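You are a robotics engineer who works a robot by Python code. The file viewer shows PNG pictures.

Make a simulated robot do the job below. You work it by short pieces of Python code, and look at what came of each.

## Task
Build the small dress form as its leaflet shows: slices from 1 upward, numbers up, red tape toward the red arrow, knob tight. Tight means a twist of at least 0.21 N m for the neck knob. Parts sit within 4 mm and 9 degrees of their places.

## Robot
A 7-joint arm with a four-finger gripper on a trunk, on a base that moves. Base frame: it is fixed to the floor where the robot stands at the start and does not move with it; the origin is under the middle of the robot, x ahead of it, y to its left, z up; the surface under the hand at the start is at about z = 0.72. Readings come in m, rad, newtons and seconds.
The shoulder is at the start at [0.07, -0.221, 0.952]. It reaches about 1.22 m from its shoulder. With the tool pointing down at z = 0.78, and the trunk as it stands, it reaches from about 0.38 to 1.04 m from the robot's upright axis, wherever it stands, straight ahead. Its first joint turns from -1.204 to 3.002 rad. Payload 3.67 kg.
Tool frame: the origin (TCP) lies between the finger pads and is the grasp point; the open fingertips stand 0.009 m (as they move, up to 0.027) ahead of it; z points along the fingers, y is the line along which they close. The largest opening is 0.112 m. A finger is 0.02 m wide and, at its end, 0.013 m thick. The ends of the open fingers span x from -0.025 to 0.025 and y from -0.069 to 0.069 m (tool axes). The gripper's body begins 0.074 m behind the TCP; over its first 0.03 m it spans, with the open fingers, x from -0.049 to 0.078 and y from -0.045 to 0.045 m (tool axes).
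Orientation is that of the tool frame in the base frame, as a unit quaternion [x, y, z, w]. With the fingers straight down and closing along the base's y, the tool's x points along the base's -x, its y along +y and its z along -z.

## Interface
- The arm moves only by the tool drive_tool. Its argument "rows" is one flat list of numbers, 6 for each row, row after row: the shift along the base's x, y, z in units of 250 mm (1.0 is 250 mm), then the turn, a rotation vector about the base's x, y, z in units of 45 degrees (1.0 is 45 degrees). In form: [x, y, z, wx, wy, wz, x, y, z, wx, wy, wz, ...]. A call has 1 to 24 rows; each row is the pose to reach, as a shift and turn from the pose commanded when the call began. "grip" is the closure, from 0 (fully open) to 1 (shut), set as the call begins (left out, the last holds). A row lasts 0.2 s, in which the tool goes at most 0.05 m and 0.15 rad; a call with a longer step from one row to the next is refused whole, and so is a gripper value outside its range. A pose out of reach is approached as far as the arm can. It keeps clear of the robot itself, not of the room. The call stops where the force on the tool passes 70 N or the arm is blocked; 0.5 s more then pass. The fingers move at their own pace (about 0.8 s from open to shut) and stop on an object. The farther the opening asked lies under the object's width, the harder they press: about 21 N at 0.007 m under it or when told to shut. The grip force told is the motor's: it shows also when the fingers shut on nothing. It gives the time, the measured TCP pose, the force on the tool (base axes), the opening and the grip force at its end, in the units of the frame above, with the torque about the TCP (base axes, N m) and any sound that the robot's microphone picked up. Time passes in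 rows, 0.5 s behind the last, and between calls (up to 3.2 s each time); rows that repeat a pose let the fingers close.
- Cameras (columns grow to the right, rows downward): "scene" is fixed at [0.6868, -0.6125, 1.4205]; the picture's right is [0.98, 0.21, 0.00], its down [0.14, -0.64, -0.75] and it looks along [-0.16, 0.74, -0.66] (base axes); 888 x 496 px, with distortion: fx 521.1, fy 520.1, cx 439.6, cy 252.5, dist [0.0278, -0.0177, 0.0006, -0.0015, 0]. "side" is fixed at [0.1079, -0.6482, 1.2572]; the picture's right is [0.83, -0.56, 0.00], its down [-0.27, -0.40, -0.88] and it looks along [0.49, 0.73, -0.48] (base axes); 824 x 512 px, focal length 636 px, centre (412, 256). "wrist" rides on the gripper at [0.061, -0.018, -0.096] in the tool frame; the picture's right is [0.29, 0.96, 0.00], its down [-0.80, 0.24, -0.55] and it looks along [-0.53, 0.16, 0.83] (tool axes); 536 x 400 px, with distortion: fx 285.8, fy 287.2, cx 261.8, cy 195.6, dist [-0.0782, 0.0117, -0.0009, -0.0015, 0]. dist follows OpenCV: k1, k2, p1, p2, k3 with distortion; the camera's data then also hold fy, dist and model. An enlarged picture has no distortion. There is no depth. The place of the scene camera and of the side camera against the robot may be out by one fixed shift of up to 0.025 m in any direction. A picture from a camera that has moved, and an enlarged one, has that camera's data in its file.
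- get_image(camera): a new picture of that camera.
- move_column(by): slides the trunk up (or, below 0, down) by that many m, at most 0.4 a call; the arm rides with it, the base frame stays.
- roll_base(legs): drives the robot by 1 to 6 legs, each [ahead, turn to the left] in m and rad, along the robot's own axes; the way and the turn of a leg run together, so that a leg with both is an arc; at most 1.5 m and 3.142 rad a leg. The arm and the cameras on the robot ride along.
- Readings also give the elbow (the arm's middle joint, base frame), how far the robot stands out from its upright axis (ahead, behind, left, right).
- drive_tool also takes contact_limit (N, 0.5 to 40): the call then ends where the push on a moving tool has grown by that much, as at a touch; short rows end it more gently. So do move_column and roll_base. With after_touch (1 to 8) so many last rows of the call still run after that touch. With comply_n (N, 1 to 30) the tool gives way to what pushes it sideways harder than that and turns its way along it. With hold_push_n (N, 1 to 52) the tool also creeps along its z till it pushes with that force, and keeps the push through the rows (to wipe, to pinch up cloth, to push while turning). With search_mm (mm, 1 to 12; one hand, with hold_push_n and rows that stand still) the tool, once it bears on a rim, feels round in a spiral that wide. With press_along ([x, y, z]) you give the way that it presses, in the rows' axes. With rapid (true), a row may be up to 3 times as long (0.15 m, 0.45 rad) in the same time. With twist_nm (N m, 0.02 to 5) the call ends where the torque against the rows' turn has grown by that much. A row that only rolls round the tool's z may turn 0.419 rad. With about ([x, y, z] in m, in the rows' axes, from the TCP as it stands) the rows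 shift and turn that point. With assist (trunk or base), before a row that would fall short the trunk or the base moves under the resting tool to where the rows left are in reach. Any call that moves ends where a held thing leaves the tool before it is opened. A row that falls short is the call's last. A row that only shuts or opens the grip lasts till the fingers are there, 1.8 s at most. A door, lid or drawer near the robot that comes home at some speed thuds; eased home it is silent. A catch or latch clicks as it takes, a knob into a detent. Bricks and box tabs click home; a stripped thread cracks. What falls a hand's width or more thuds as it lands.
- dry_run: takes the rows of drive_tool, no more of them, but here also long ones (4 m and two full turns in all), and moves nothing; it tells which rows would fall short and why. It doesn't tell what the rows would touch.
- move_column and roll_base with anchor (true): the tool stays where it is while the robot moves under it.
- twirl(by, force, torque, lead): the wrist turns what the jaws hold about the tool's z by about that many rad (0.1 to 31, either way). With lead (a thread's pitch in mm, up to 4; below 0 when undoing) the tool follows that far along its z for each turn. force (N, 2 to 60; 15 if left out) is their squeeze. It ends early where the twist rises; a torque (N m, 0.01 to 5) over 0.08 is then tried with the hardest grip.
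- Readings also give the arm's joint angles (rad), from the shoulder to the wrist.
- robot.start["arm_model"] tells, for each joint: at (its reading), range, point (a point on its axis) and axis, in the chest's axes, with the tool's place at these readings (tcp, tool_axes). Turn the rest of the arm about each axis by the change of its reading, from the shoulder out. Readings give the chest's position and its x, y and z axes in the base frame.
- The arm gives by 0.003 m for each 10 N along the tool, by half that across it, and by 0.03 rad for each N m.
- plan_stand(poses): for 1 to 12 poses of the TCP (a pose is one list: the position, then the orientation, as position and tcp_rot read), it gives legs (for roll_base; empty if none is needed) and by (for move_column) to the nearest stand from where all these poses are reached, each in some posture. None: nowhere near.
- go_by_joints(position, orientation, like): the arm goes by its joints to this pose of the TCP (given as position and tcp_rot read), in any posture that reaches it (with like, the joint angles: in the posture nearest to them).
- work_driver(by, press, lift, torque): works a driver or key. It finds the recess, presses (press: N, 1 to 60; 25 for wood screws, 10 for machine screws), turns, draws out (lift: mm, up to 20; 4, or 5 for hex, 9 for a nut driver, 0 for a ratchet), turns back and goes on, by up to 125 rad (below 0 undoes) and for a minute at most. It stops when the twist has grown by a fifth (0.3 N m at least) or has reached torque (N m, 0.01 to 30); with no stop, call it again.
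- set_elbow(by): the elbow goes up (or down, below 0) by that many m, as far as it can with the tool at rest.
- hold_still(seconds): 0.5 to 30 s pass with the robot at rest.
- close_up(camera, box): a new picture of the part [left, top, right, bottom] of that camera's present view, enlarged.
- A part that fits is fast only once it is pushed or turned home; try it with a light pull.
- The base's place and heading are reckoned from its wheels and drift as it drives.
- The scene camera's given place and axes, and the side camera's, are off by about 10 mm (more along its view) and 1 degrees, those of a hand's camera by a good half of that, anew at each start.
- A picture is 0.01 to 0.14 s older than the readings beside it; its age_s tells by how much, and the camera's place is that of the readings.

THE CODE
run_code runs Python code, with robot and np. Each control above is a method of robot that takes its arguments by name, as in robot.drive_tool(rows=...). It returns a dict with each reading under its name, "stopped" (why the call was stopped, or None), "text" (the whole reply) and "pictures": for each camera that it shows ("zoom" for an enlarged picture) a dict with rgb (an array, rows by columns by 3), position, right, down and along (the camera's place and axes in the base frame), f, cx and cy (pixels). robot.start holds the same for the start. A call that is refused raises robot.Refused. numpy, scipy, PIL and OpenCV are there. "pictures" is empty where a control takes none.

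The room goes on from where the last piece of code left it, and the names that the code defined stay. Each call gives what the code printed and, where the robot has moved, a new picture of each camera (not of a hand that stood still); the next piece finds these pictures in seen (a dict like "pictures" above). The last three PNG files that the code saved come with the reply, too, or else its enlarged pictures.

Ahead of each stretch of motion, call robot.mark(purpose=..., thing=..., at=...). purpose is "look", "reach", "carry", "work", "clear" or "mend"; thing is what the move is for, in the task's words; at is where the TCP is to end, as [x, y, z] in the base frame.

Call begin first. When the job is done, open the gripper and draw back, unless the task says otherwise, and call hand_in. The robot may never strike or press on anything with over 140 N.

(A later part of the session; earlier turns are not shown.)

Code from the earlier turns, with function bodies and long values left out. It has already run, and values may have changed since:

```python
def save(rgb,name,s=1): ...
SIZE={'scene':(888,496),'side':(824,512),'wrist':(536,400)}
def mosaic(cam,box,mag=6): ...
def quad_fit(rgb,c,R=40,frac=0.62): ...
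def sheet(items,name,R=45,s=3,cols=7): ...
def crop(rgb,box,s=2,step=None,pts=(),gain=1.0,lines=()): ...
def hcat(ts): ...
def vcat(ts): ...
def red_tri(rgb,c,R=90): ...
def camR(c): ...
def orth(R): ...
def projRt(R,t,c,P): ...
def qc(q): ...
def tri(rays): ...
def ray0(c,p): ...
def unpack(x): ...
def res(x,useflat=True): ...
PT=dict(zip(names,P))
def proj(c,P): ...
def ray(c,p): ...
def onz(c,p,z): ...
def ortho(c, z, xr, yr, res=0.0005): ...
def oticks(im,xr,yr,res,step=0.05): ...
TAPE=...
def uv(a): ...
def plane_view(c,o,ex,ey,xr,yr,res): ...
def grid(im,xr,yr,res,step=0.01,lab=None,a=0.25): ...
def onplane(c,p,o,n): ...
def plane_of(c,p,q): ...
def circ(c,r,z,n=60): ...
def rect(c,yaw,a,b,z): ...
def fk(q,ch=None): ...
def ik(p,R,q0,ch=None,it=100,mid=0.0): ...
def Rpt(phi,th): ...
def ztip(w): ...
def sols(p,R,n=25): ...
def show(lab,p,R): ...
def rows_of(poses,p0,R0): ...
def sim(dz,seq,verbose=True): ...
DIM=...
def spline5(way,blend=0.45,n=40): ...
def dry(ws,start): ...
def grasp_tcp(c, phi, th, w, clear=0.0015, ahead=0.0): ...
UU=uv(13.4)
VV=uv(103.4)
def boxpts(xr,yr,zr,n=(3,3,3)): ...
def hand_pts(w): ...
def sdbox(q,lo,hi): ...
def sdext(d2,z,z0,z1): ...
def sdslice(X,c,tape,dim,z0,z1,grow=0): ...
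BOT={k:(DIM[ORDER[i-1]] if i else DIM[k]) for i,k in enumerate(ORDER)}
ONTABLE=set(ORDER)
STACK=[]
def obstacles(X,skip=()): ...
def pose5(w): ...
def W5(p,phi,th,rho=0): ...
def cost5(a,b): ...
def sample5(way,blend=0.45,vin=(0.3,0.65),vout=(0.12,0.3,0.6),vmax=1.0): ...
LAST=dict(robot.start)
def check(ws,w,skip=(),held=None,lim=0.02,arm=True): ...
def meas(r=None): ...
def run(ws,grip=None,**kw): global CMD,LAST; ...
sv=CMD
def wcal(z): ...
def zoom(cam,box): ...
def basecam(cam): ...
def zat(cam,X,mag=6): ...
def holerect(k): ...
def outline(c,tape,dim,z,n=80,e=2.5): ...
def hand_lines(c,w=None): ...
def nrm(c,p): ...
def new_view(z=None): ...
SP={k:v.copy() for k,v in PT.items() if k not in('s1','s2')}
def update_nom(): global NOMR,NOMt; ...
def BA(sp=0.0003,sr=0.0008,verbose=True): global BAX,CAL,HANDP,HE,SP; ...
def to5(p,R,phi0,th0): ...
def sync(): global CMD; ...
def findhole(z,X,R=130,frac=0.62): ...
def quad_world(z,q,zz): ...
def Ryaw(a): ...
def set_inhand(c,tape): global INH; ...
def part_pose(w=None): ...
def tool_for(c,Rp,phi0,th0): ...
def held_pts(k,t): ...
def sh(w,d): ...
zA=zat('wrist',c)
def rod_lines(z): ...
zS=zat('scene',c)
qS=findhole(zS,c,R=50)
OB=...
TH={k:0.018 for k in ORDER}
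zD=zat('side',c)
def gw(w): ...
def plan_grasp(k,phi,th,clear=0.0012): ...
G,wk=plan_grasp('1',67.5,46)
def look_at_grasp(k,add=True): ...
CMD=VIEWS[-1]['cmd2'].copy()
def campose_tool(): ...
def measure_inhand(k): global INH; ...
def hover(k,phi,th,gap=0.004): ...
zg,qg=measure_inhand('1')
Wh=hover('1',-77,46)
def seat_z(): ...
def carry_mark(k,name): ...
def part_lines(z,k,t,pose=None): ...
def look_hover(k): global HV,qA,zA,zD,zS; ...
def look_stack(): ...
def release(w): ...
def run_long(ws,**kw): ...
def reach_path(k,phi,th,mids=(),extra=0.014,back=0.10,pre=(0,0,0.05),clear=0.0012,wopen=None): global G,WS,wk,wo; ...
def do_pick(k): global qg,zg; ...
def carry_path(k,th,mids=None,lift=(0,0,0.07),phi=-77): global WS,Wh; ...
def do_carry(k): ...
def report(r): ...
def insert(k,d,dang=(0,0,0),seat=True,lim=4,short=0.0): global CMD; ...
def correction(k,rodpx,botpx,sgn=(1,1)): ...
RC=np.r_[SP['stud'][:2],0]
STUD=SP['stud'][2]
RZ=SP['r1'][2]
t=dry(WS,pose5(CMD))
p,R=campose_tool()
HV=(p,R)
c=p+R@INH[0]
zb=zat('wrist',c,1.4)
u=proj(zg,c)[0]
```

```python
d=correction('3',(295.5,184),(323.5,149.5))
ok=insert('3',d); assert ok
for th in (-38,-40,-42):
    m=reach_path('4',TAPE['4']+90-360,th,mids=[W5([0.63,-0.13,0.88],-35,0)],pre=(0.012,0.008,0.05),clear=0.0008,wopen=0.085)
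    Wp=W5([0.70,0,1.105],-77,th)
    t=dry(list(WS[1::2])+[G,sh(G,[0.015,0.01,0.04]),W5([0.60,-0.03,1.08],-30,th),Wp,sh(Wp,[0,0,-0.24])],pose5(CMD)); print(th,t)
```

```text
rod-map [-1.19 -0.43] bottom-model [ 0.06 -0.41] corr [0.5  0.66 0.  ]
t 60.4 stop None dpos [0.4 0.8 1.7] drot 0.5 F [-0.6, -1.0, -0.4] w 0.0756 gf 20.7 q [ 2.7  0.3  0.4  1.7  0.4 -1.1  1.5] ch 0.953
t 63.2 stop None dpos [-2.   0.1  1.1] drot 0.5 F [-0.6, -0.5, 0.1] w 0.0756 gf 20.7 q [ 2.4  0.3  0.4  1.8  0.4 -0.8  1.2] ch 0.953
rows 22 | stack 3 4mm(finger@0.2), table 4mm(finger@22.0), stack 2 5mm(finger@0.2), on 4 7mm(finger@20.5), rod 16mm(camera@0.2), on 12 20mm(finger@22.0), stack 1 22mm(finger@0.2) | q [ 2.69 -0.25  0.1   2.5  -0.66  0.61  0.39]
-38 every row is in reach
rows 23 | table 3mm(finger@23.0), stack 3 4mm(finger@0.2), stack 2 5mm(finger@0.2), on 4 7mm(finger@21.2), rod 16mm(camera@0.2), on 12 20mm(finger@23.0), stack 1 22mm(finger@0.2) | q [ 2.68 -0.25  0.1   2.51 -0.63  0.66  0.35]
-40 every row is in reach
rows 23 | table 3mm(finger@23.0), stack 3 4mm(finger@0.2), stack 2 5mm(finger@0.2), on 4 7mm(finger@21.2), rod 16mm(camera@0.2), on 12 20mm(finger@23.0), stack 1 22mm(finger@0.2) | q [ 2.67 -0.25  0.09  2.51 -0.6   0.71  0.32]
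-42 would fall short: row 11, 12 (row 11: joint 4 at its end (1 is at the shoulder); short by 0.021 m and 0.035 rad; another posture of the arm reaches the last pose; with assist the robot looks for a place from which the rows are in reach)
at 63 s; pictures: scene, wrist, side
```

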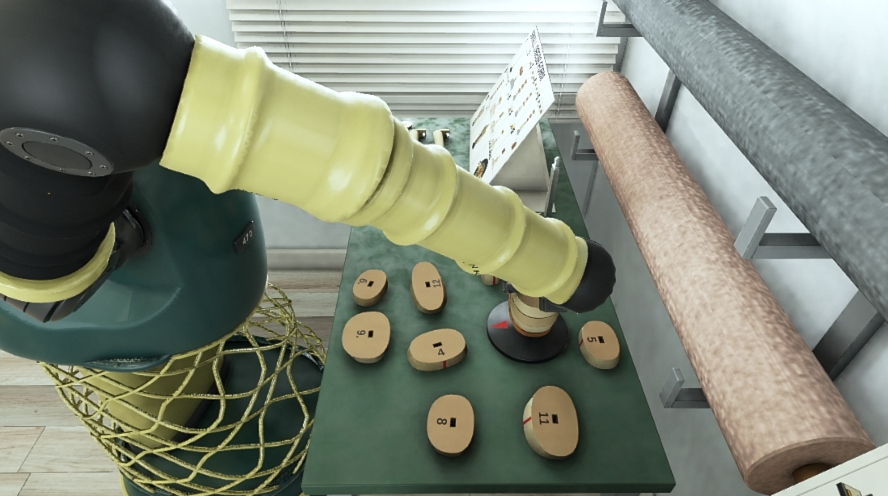

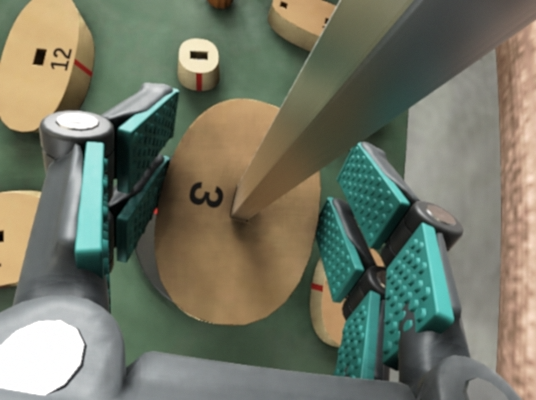

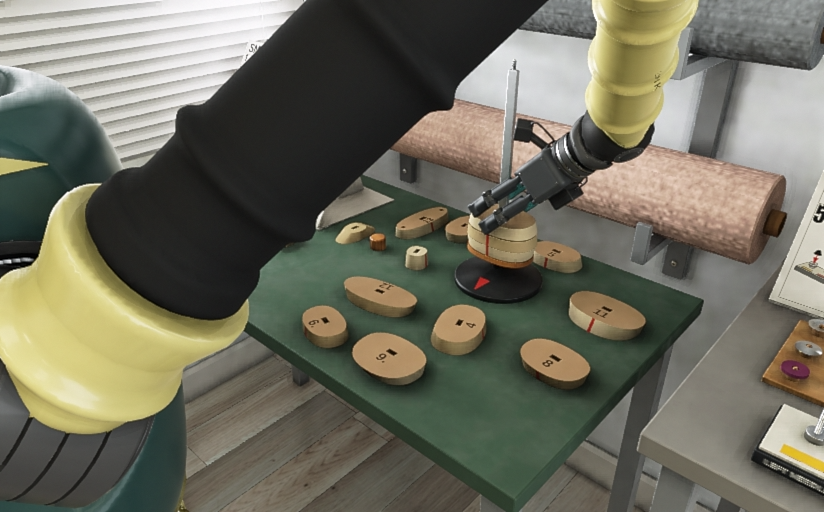

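```python
def try_pick(k,phi,th,mids,pre,rph):
    G_,w_=plan_grasp(k,phi,th)
    h=uv(CMD[3]); way=[CMD,sh(CMD,h*0.1+[0,0,0.03])]+mids+[sh(G_,pre),G_]
    A=sample5(way); Wp=W5([0.70,0,1.105],rph,th)
    B=sample5([G_,sh(G_,pre),np.r_[0.58,0.03,1.11,(G_[3:]+2*Wp[3:])/3],Wp])
    L=[A[i] for i in np.round(np.linspace(1,len(A)-1,13)).astype(int)]+[B[i] for i in np.round(np.linspace(1,len(B)-1,9)).astype(int)]+[sh(Wp,[0,0,-0.2])]
    print(k,phi,th,dry(L,pose5(CMD))[:230])
try_pick('6',-94.9,-42,[W5([0.55,-0.08,0.9],-85,5)],(0.01,0,0.05),-77)
try_pick('6',-94.9,-46,[W5([0.55,-0.05,0.9],-85,0),W5([0.48,0.03,0.85],-92,-35)],(0.01,0,0.04),-77)
try_pick('6',85.1,46,[W5([0.55,-0.08,0.9],0,15)],(0.01,0,0.05),103.25)
try_pick('6',-94.9,42,[W5([0.55,-0.05,0.9],-85,40)],(0.02,0,0.04),-77)
try_pick('9',-76.75,46,[W5([0.56,-0.12,0.87],-77,46)],(0.0,0,0.05),-77)
try_pick('7',17.3,-43,[W5([0.58,-0.08,0.92],-40,0),W5([0.62,0.13,0.88],5,-35)],(0.0,0,0.05),-77)
```

```text
6 -94.9 -42 would fall short: row 11, 12, 13, 14 (row 11: the arm would meet the robot's body; short by 0.029 m and 0.087 rad; another posture of the arm reaches the last pose; with assist the robot looks for a place from which the rows are i
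6 -94.9 -46 would fall short: row 11, 12, 13, 14 (row 11: the arm would meet the robot's body; short by 0.048 m and 0.087 rad; another posture of the arm reaches the last pose; with assist the robot looks for a place from which the rows are i
6 85.1 46 every row is in reach
6 -94.9 42 would fall short: row 10, 11, 12, 13, 14 (row 10: joint 4 at its end (1 is at the shoulder); short by 0.023 m and 0.017 rad; another posture of the arm reaches the last pose; with assist the robot looks for a place from which the 
9 -76.75 46 every row is in reach
7 17.3 -43 every row is in reach
at 63 s; pictures: scene, wrist, side
```

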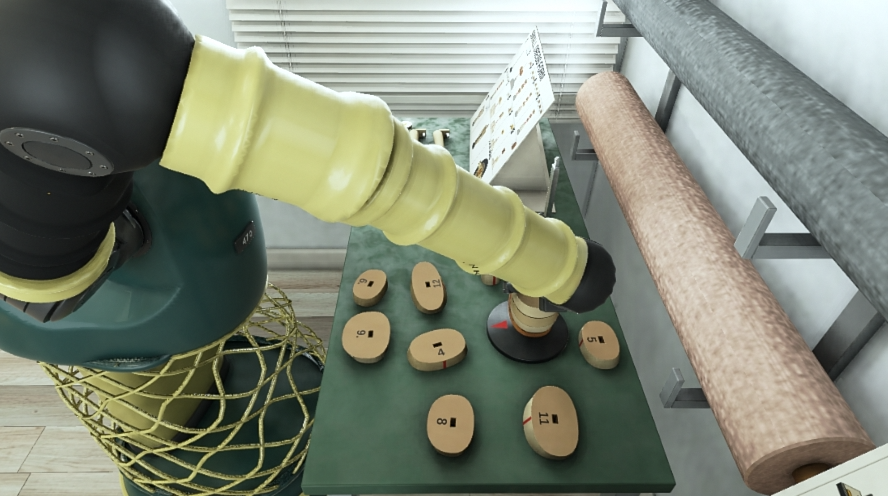

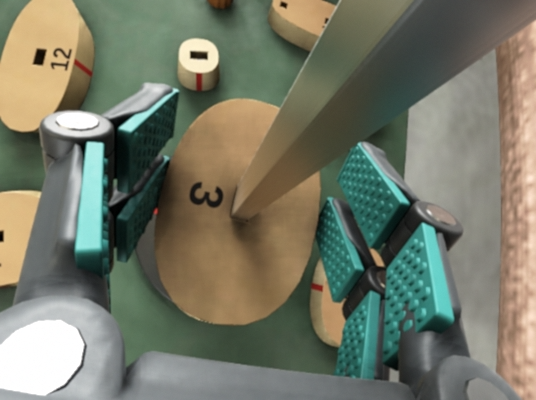

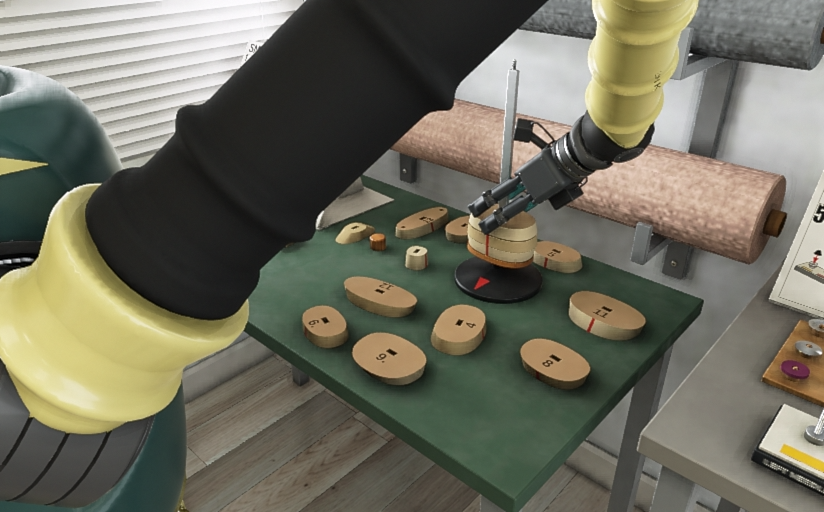

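```python
m=reach_path('4',TAPE['4']+90-360,-40,mids=[W5([0.63,-0.13,0.88],-35,0)],pre=(0.012,0.008,0.05),clear=0.0008,wopen=0.085)
t=dry(WS,pose5(CMD)); print(t); assert 'every' in t
release(wo)
robot.mark(purpose='reach',thing='slice 4',at=[float(x) for x in G[:3]])
r=run_long(WS)
p,R=campose_tool(); print((p-CMD[:3])*1000)
z=zat('wrist',PT['4'],2.2); zs_=zat('scene',PT['4'])
save(hcat([crop(z['rgb'],[0,0,536,400],1.3,step=0,lines=[proj(z,holerect('4')),proj(z,outline(PT['4'],TAPE['4'],DIM['4'],PT['4'][2]))]),crop(zs_['rgb'],[180,50,700,450],1.3,step=0,lines=[proj(zs_,holerect('4'))]+hand_lines(zs_))]),'a.png')
```

```text
rows 23 | table 3mm(finger@23.0), stack 3 4mm(finger@0.2), stack 2 5mm(finger@0.2), on 4 7mm(finger@21.2), rod 16mm(camera@0.2), on 12 20mm(finger@23.0), stack 1 22mm(finger@0.2) | q [ 2.68 -0.25  0.1   2.51 -0.63  0.66  0.35]
every row is in reach
t 63.8 stop None dpos [-2.   0.1  0.8] drot 0.2 F [0.0, -0.6, 0.6] w 0.0843 gf 0.1 q [ 2.4  0.3  0.4  1.8  0.4 -0.8  1.2] ch 0.953
t 68.9 stop None dpos [0.6 0.5 0.6] drot 0.2 F [0.1, 0.0, -0.1] w 0.0843 gf 0.1 q [ 2.7 -0.2  0.1  2.5 -0.6  0.6  0.3] ch 0.953
[ 2.2087 -0.5272  0.7637]
at 69 s; pictures: scene, wrist, side, a.png
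```

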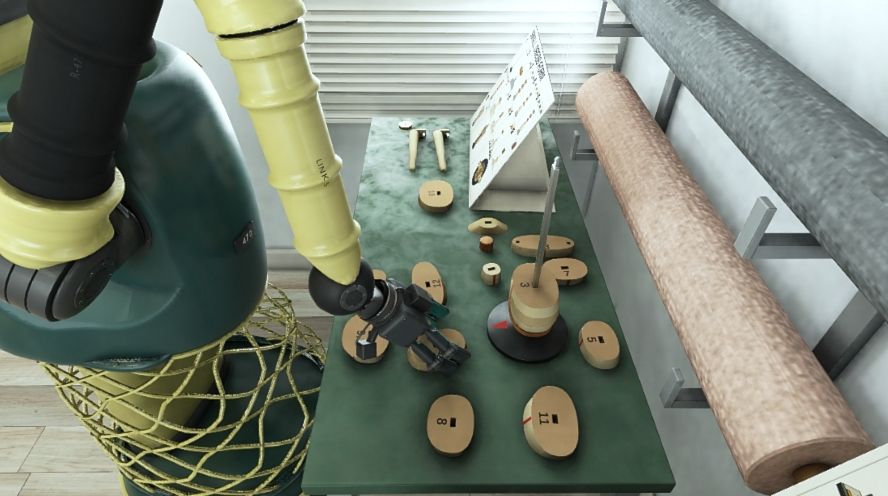

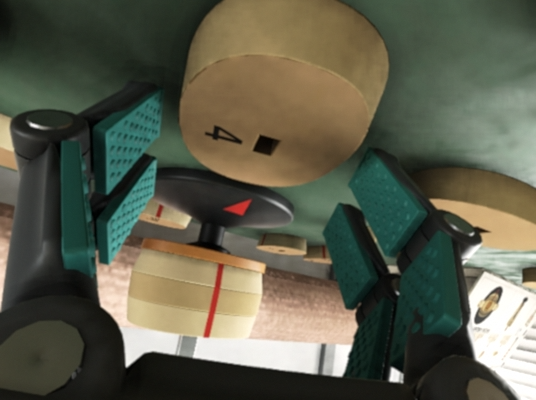

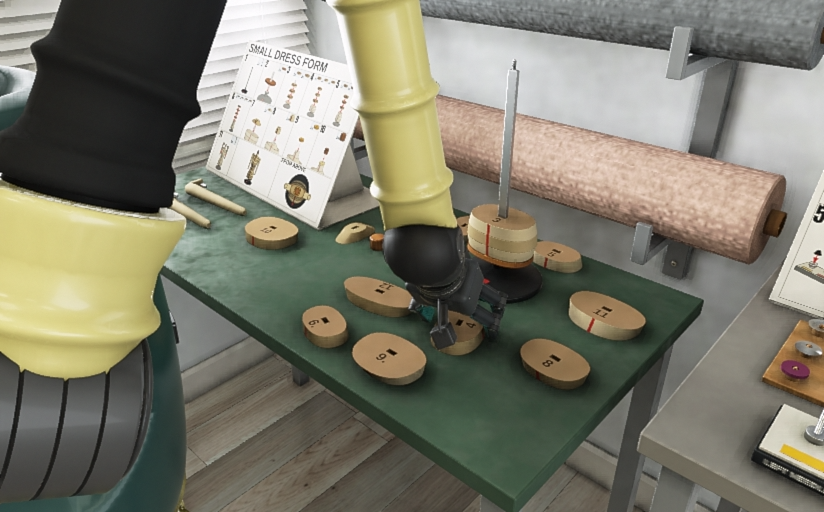

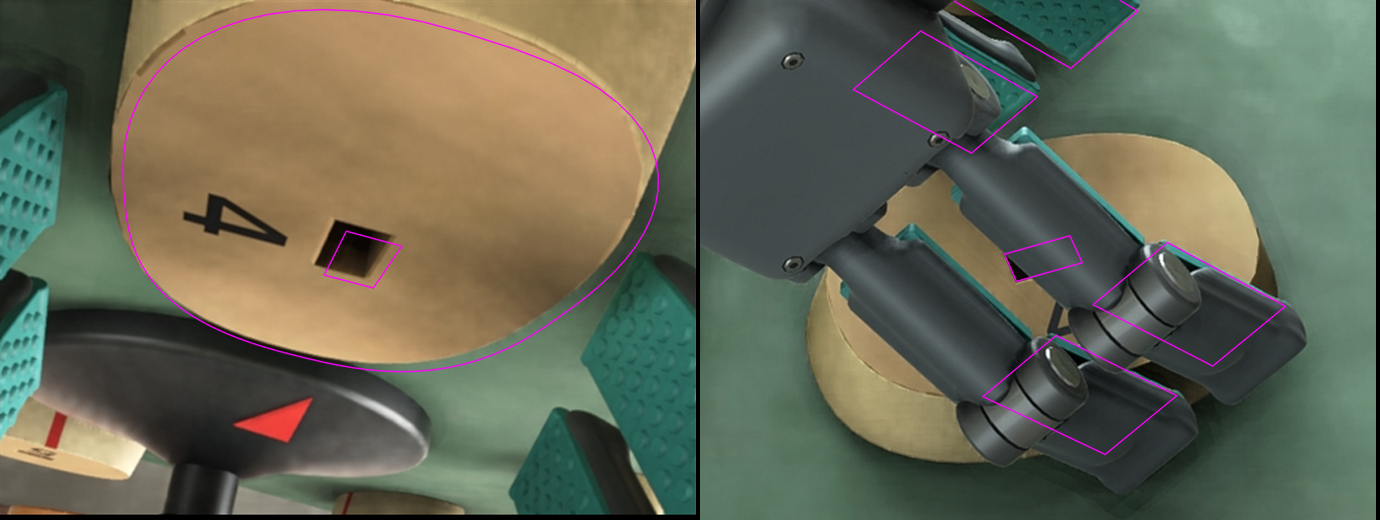

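```python
v=new_view()
z=zat('wrist',PT['4']); q=findhole(z,PT['4'],R=130)
za=zat('wrist',(SP['t0']+SP['t1'])/2); tt=red_tri(za['rgb'],proj(za,(SP['t0']+SP['t1']+SP['t2'])/3)[0],R=140)
for n in ('t0','t1','t2'):
    u=proj(za,SP[n])[0]; j=np.argmin(np.linalg.norm(tt-u,axis=1)); print(n,tt[j]-u); OB.append(('wrist',v,n,nrm(za,tt[j]),2.5/za['f']))
OB.append(('wrist',v,'4',nrm(z,qc(q)),2/z['f']))
OB+=[('scene',v,'s1',nrm(zs_,(251.5,253.3)),1/zs_['f']),('scene',v,'s2',nrm(zs_,(362.3,157.7)),1/zs_['f'])]
BA(sp=0.0007,sr=0.0012); PT.update(SP); RC=np.r_[SP['stud'][:2],0]; STUD=SP['stud'][2]; RZ=SP['r1'][2]
save(hcat([crop(z['rgb'],[0,0,536,400],1,pts=q,step=0),crop(za['rgb'],[0,0,536,400],1,pts=tt,step=0)]),'a.png')
```

```text
t0 [-10.5558 -11.3646]
t1 [-10.558  -10.4915]
t2 [-10.2303  -9.2621]
cost 23.741902519264947 he [-0.0003 -0.002   0.0085  0.0027 -0.0011  0.0054] hand [ 0.0099  0.0007 -0.0005  0.0189 -0.0409 -0.0879]
views {0: [0.19, 0.32, -0.32, 0.02, 0.0, -0.01], 1: [0.24, -0.78, -0.2, -0.03, 0.0, -0.02], 2: [0.03, 0.15, 0.03, 0.0, -0.0, 0.0], 4: [-0.36, 0.03, 0.08, 0.02, 0.01, 0.04], 5: [0.44, -0.35, -0.04, -0.0, -0.0, 0.0], 7: [-0.96, 0.21, 0.14, 0.0, 0.0, 0.0], 10: [-0.19, -0.53, -0.11, -0.0, 0.0, 0.0], 13: [0.84, -0.38, -0.04, -0.0, -0.0, 0.0], 16: [-0.21, 1.31, 0.47, 0.02, 0.0, 0.03]}
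big [('scene', 4, 'h4', [1.8, 1.2])]
{'P': [0.8462, -0.149, 0.7285], '1': [0.4513, 0.1916, 0.7382], '2': [0.4699, -0.2326, 0.7382], '3': [0.359, 0.3241, 0.7382], '5': [0.8219, -0.0075, 0.7382], '7': [0.7555, 0.1562, 0.7382], 'stud': [0.7002, -0.0007, 1.0649], 'r1': [0.6987, -0.0081, 1.0502], 'r2': [0.6955, 0.0053, 1.0502]}
at 69 s; pictures: a.png
```

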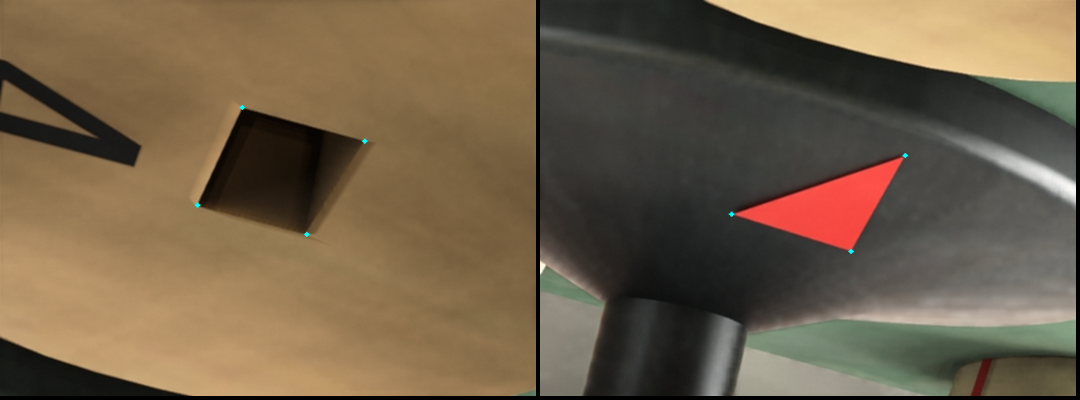

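```python
ZT=0.7205
true_off=np.array([0.002,0.0008,0.0012])
r=run([sh(CMD,-uv(32.45)*0.0035+[0,0,-0.0014])])
assert 'short' not in r['text']
r=run([CMD],grip=gw(wk-0.016)); print(r['width'],wk)
def measure_inhand_L(k,off):
    global INH
    p,R=campose_tool(); pt=CMD[:3]+off
    z=zat('wrist',PT[k]); q=findhole(z,PT[k],R=150); z['t']=z['t']+pt-p
    c=onplane(z,qc(q),PT[k],uv(TAPE[k]+90)); print('hole moved',(c-PT[k])*1000)
    c[2]=0.5*(c[2]+PT[k][2]); _,a,l1,l2=quad_world(z,q,c[2]); print('tape err',(a-TAPE[k]+180)%180-90,l1,l2)
    R=pose5(CMD)[1]; INH=(R.T@(c-pt),R.T@Ryaw(TAPE[k])); print('in hand',INH[0])
measure_inhand_L('4',true_off); ONTABLE.discard('4')
Wh=hover('4',-77,-40)
m=carry_path('4',-40,mids=[W5([0.60,-0.02,1.06],-25,-40),np.r_[Wh[:3]+[-0.05,0,0.04],-65,-40,0]],lift=(0.018,0.012,0.05))
print(Wh,dry(WS,pose5(CMD)))
sv=CMD; CMD=Wh; check([sh(Wh,[0,0,-0.1]),sh(Wh,[0,0,-0.235])],wk); CMD=sv
```

```text
t 69.1 stop None dpos [3.6 2.6 2. ] drot 0.2 F [-0.5, 0.5, -0.6] w 0.0843 gf 0.2 q [ 2.7 -0.2  0.1  2.5 -0.6  0.6  0.3] ch 0.953
  !! out of reach, approached as far as the arm can: row 1 (row 1: joint 4 at its end (1 is at the shoulder); short by 0.006 m and 0.0 rad)
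Traceback (most recent call last):
  File "code46", line 5, in <module>
    assert 'short' not in r['text']
           ^^^^^^^^^^^^^^^^^^^^^^^^
AssertionError
at 69 s; pictures: scene, wrist, side
```

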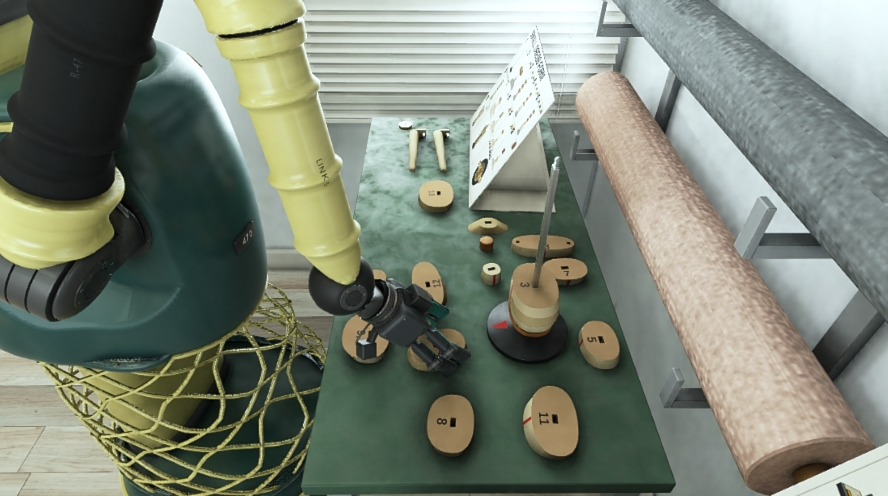

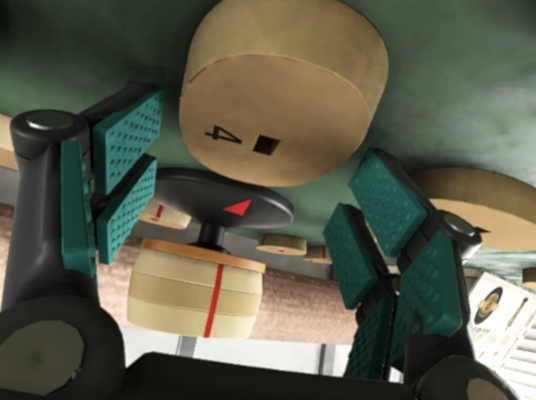

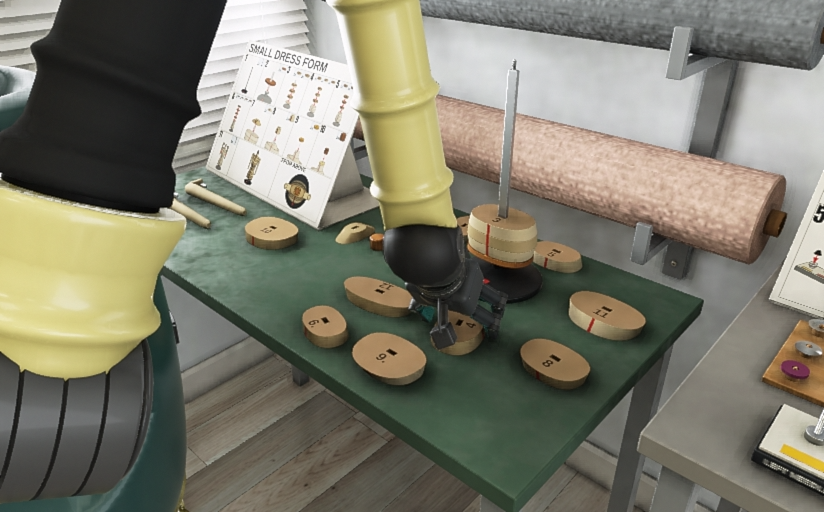

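```python
CMD=sh(G,true_off)
p,R=pose5(CMD)
def boxl(xr,yr,zr):
    c=[[x,y,z] for x in xr for y in yr for z in zr]; c=np.array(c)
    return [c[[i,j]] for i in range(8) for j in range(i) if bin(i^j).count('1')==1]
Xb=p+R@[-0.04,0,-0.095]
ims=[]
for cam in ('scene','side'):
    z=zat(cam,Xb); W,H=SIZE[cam]
    ims.append(crop(z['rgb'],[W/2-200,H/2-200,W/2+200,H/2+200],1.6,gain=2.0,step=0,lines=[proj(z,l@R.T+p) for l in boxl((-0.049,-0.03),(-0.02,0.02),(-0.085,-0.125))]))
save(hcat(ims),'a.png')
```

```text
at 69 s; pictures: a.png
```

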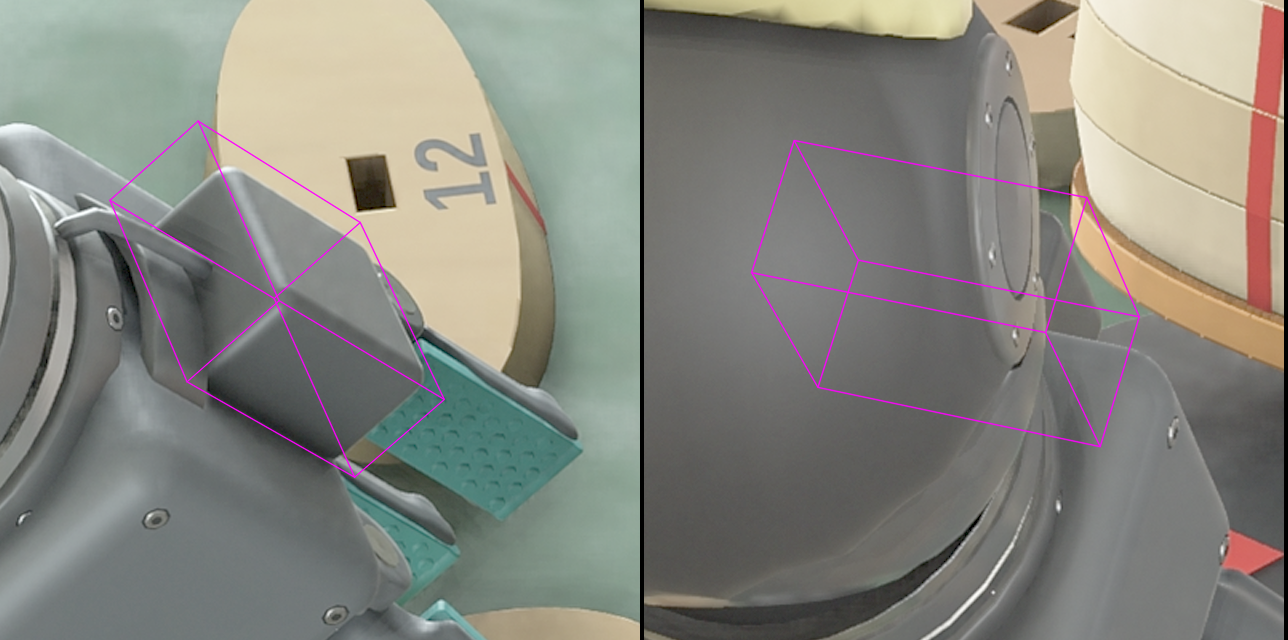

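```python
r=run([CMD],grip=gw(wk-0.016)); print(r['width'],wk,r['text'][-300:] if 'short' in r['text'] else '')
def measure_inhand_L(k,off):
    global INH
    p,R=campose_tool(); pt=CMD[:3]+off
    z=zat('wrist',PT[k]); q=findhole(z,PT[k],R=150); z['t']=z['t']+pt-p
    c=onplane(z,qc(q),PT[k],uv(TAPE[k]+90)); print('hole moved',(c-PT[k])*1000)
    c[2]=0.5*(c[2]+PT[k][2]); _,a,l1,l2=quad_world(z,q,c[2]); print('tape err',(a-TAPE[k]+180)%180-90,l1,l2)
    R=pose5(CMD)[1]; INH=(R.T@(c-pt),R.T@Ryaw(TAPE[k])); print('in hand',INH[0])
measure_inhand_L('4',np.zeros(3)); ONTABLE.discard('4')
Wh=hover('4',-77,-40,gap=0.006)
hover0=hover
hover=lambda k,phi,th,gap=0.006: hover0(k,phi,th,gap)
m=carry_path('4',-40,mids=[W5([0.60,-0.02,1.06],-25,-40),np.r_[Wh[:3]+[-0.05,0,0.04],-65,-40,0]],lift=(0.018,0.012,0.05))
hover=hover0
print(Wh,dry(WS,pose5(CMD)))
sv=CMD; CMD=Wh; check([sh(Wh,[0,0,-0.1]),sh(Wh,[0,0,-0.235])],wk); CMD=sv
save(np.zeros((8,8,3),np.uint8),'a.png')
```

```text
t 69.9 stop None dpos [-1.3 -0.3 -0.6] drot 0.1 F [-0.4, 0.3, 0.4] w 0.0696 gf 20.8 q [ 2.7 -0.2  0.1  2.5 -0.6  0.6  0.3] ch 0.953
0.0696 0.0702 
hole moved [-0.018   0.0284  0.5241]
tape err 0.10753983888884022 14.66977682152295 7.7961558358987295
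in hand [ 0.0168 -0.0002  0.0098]
rows 17 | table 3mm(held@0.2), rod 6mm(held@17.0) | q [ 2.71 -0.07  0.66  1.55 -0.83 -1.58  2.16]
[  0.7019  -0.007    1.1072 -76.75   -40.      -0.    ] every row is in reach
rows 2 | rod 3mm(body@1.5), stack 3 5mm(finger@2.0) | q [ 2.65 -0.4   0.35  1.74 -0.57 -1.06  2.19]
at 70 s; pictures: scene, wrist, side, a.png
```

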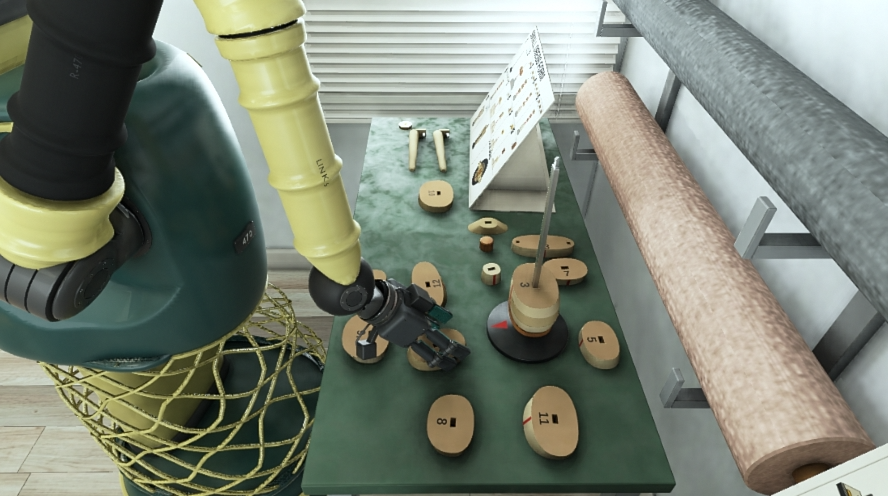

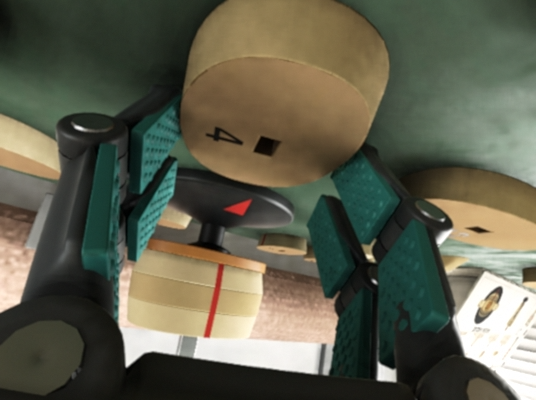

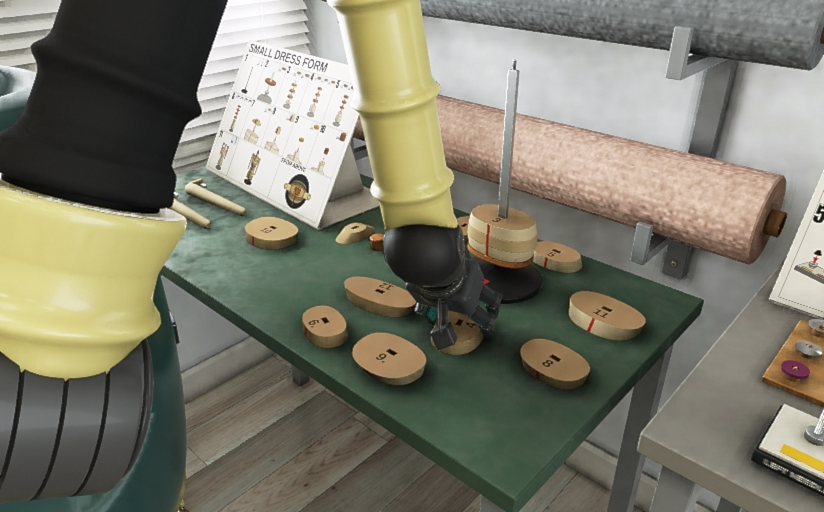

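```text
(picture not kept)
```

```python
carry_mark('4','slice 4'); r=run_long(WS)
def look_hover_L(k):
    global zA,zD,zS,HV,qS,qW
    p,R=campose_tool(); c=p+R@INH[0]; HV=(p,R); print('cam-cmd',np.round((p-CMD[:3])*1000,1))
    zA=zat('wrist',c); zD=zat('side',c-[0,0,0.01]); zS=zat('scene',c)
    uS=proj(zS,c)[0]; uD=proj(zD,c)[0]
    try: qS=findhole(zS,c,R=60)
    except Exception as e: qS=[]
    try: qW=findhole(zA,c,R=150)
    except Exception as e: qW=[]
    ex=lambda a:[(proj(a,outline(np.zeros(3),0,BOT[k],-TH[k])@(R@INH[1]).T+c),(0,255,0))]
    A=crop(zS['rgb'],[uS[0]-50,uS[1]-50,uS[0]+50,uS[1]+50],4,gain=1.4,pts=qS,lines=part_lines(zS,k,TH[k],HV)[:1])
    A2=crop(zA['rgb'],[68,50,468,350],1,gain=1.4,pts=qW,lines=part_lines(zA,k,TH[k],HV)[:1],step=0)
    B=crop(zD['rgb'],[150,140,680,400],1.6,gain=1.3,lines=part_lines(zD,k,TH[k],HV)[::2]+ex(zD)+rod_lines(zD)[1:],step=50)
    Cc=crop(zS['rgb'],[180,110,710,420],1.2,gain=1.5,lines=part_lines(zS,k,TH[k],HV)[::2],step=0)
    save(hcat([vcat([A,A2]),vcat([B,Cc])]),'a.png')
look_hover_L('4')
check([sh(CMD,[0,0,-0.1]),sh(CMD,[0,0,-0.235])],wk,lim=0.05,skip=['stack 3','stack 2','stack 1','stack P']); print(LAST['elbow'])
```

```text
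t 75.7 stop None dpos [-1.1  2.1  0.1] drot 0.2 F [0.3, 0.7, -0.7] w 0.0696 gf 21.0 q [ 2.6  0.   0.8  1.5  2.2  1.7 -0.9] ch 0.952
cam-cmd [-1.5  0.1 -0.1]
rows 2 | rod 3mm(body@1.5) | q [ 2.4  -0.02  0.73  1.74  2.06  1.44 -0.6 ]
[0.3556, -0.2175, 1.3891]
at 76 s; pictures: scene, wrist, side, a.png
```

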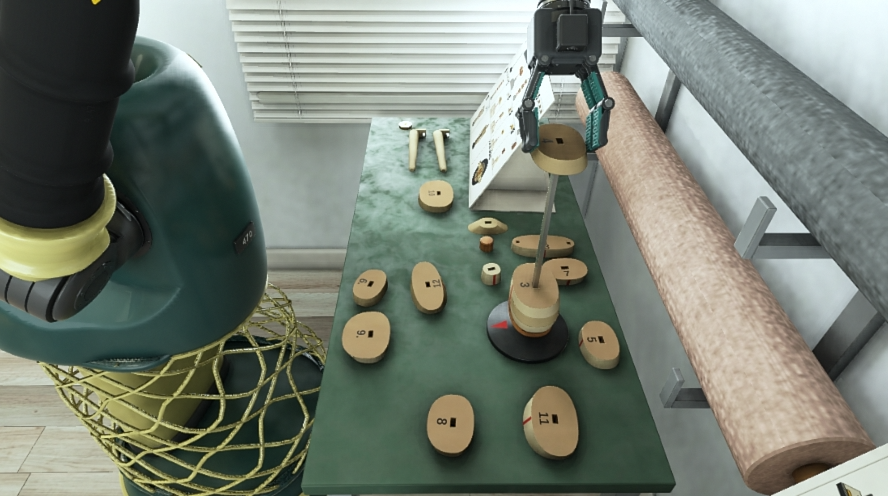

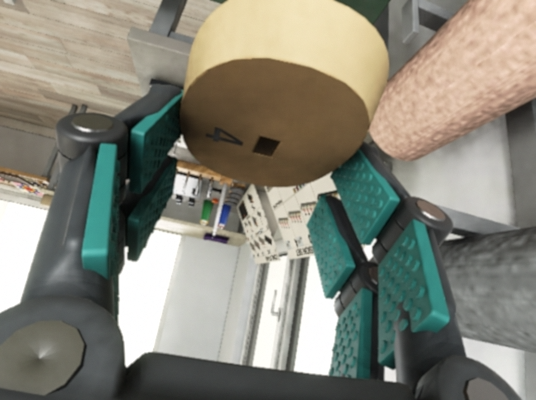

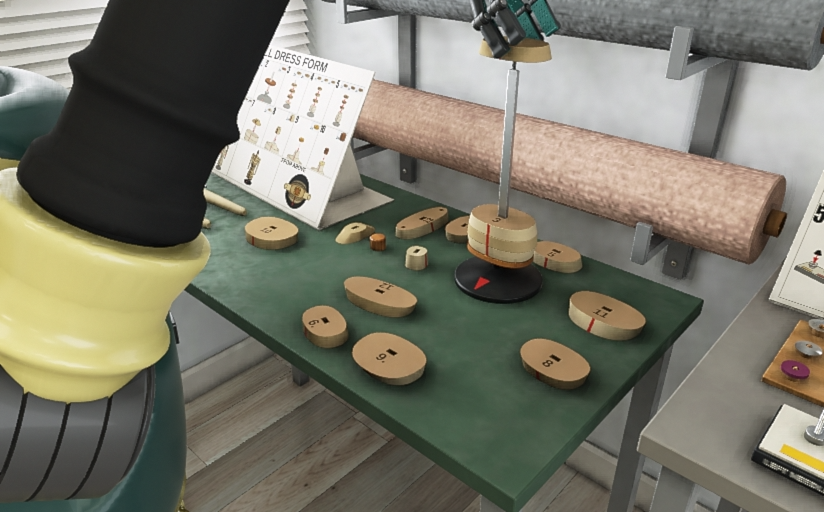

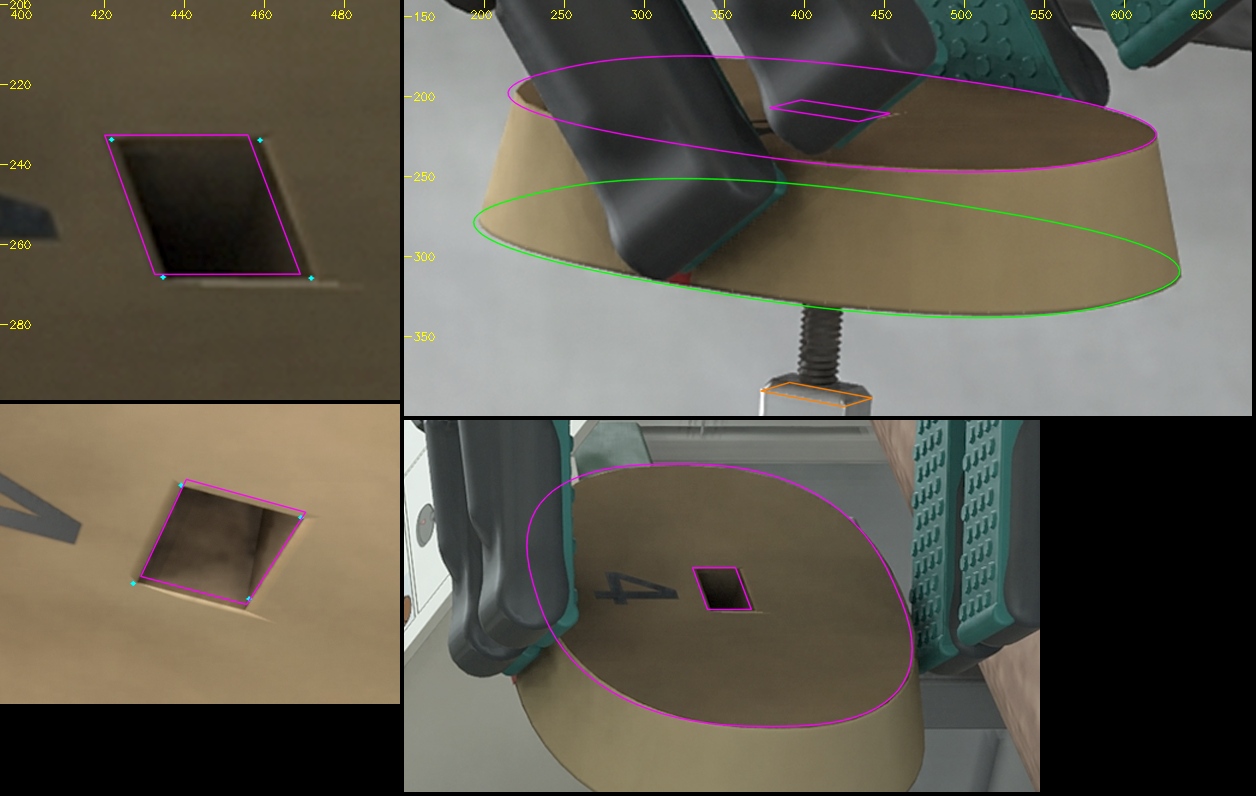

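```python
c=HV[0]+HV[1]@INH[0]; d=RC-(c+[0.00055,-0.0003,0]); d[2]=0; print(d*1000)
ok=insert('4',d); print(ok)
z=zat('side',np.r_[RC[:2],seat_z()+0.04],3.5)
save(crop(z['rgb'],[150,0,674,512],1.4,gain=1.4,step=0),'a.png')
```

```text
[0.9458 0.1973 0.    ]
t 78.3 stop None dpos [-1.7  1.1 -1.1] drot 0.3 F [-0.1, 0.0, -0.6] w 0.0696 gf 21.5 q [ 2.6  0.   0.8  1.6  2.2  1.7 -0.8] ch 0.952
t 81.0 stop None dpos [-1.7  1.1 -0.8] drot 0.3 F [0.3, 0.1, -0.4] w 0.0696 gf 21.6 q [ 2.4 -0.   0.7  1.7  2.1  1.4 -0.6] ch 0.952
True
at 81 s; pictures: scene, wrist, side, a.png
```

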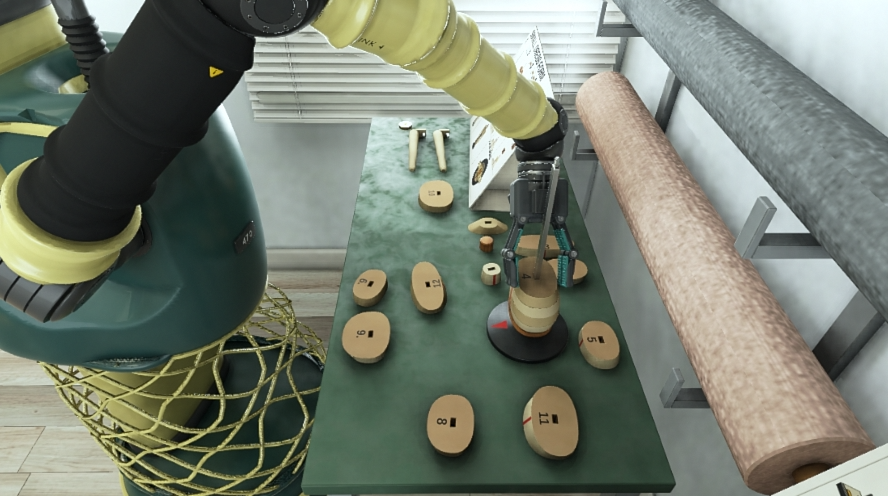

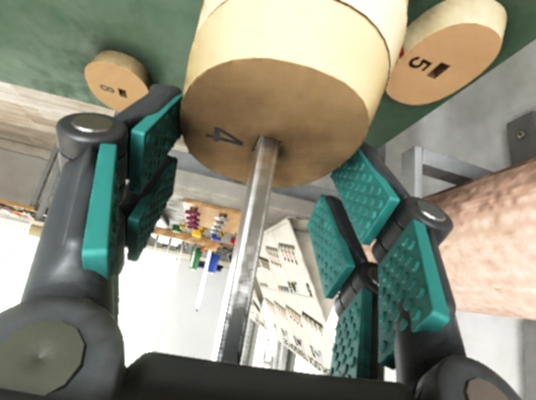

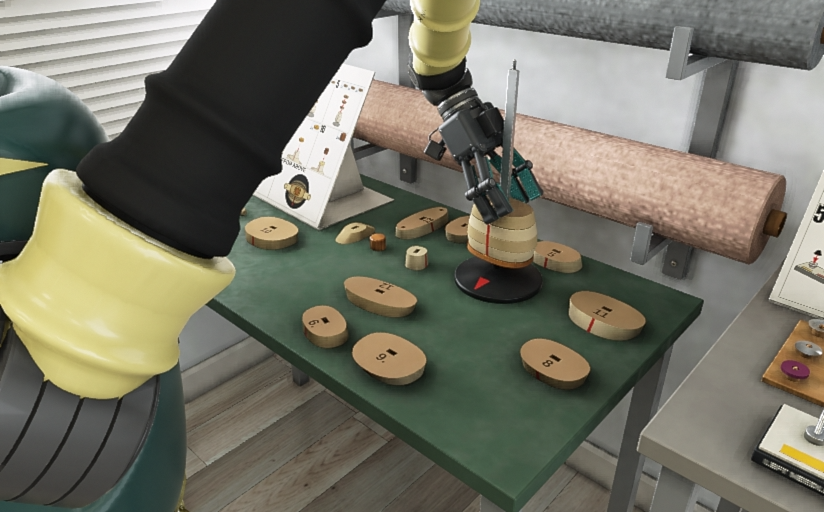

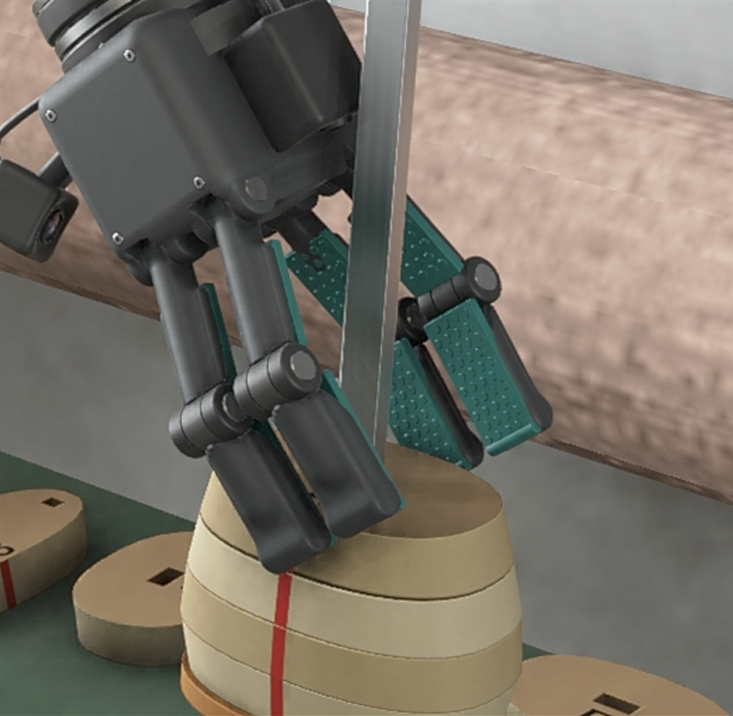

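```python
print(LAST['joint angles'],[l for l in LAST['text'].split('\n') if 'allow' in l])
CMD[:3]+=[-0.001,0.0008,-0.0005]
def thin(ws,n): return [ws[i] for i in np.round(np.linspace(len(ws)/n-1,len(ws)-1,n)).astype(int)]
m=reach_path('5',TAPE['5']+90-360,46,mids=[W5([0.56,0.03,0.93],-77,-15),W5([0.60,-0.17,0.90],-77,25),W5([0.81,-0.13,0.85],-77,46)],back=0.085,clear=0.0008,pre=(0.003,-0.01,0.06),wopen=0.078)
print(dry(WS,pose5(CMD))); WSa=WS; G5=G
m=reach_path('5',TAPE['5']+90-360,46,mids=[W5([0.70,0.05,1.13],-77,-20),W5([0.80,-0.01,1.10],-77,25)],back=0.03,clear=0.0008,pre=(0.0,0.0,0.13),wopen=0.078)
print(dry(WS,pose5(CMD))); WSb=WS
Wp=W5([0.70,0,1.105],-77,46)
base=thin(WSa,7)+[sh(G5,[0,0,0.2]),Wp,sh(Wp,[0,0,-0.22]),sh(Wp,[0.02,-0.1,-0.2])]
for phi,th,rph,mid in [(85.1,46,103.25,[W5([0.55,-0.08,0.9],-20,20),W5([0.48,0,0.88],40,30)]),(-94.9,-42,-77,[W5([0.55,-0.08,0.9],-85,5),W5([0.48,0.02,0.86],-92,-30)])]:
    G_,_=plan_grasp('6',phi,th); Wq=W5([0.70,0,1.105],rph,th)
    print(phi,th,dry(base+mid+[sh(G_,[0.01,0,0.05]),G_,sh(G_,[0.01,0,0.05]),np.r_[0.55,0.02,1.1,(G_[3:]+Wq[3:])/2],Wq,sh(Wq,[0,0,-0.2])],pose5(CMD))[:250])
```

```text
[2.405, -0.023, 0.73, 1.744, 2.058, 1.431, -0.6] ["joints allow a turn about the tool's z of: [1.571, -2.443]"]
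rows 20 | stand 0mm(finger@20.0), table 3mm(finger@20.0), stack 4 4mm(finger@0.2), stack 3 5mm(finger@0.2), on 5 7mm(finger@18.2), rod 7mm(body@0.2), stack 1 19mm(knuckle@20.0), stack 2 19mm(knuckle@20.0), bracket 20mm(knuckle@16.5) | q [ 1.71  0.61  1.27  1.48  2.49  0.99 -1.27]
every row is in reach
rows 20 | stand 0mm(finger@19.8), table 3mm(finger@20.0), stack 4 4mm(finger@0.8), stack 3 6mm(finger@0.2), rod 6mm(body@0.2), on 5 7mm(finger@19.8), bracket 19mm(forearm@14.0), stack 1 19mm(knuckle@19.8), stack 2 19mm(knuckle@18.0) | q [ 1.68  0.61  1.32  1.48  2.44  1.   -1.24]
every row is in reach
85.1 46 would fall short: row 17, 18, 19 (row 17: joint 6, 7 at its end (1 is at the shoulder); short by 0.173 m and 0.105 rad; another posture of the arm reaches the last pose; with assist the robot looks for a place from which the rows are in reach)
-94.9 -42 every row is in reach
at 81 s; pictures: scene, wrist, side
```

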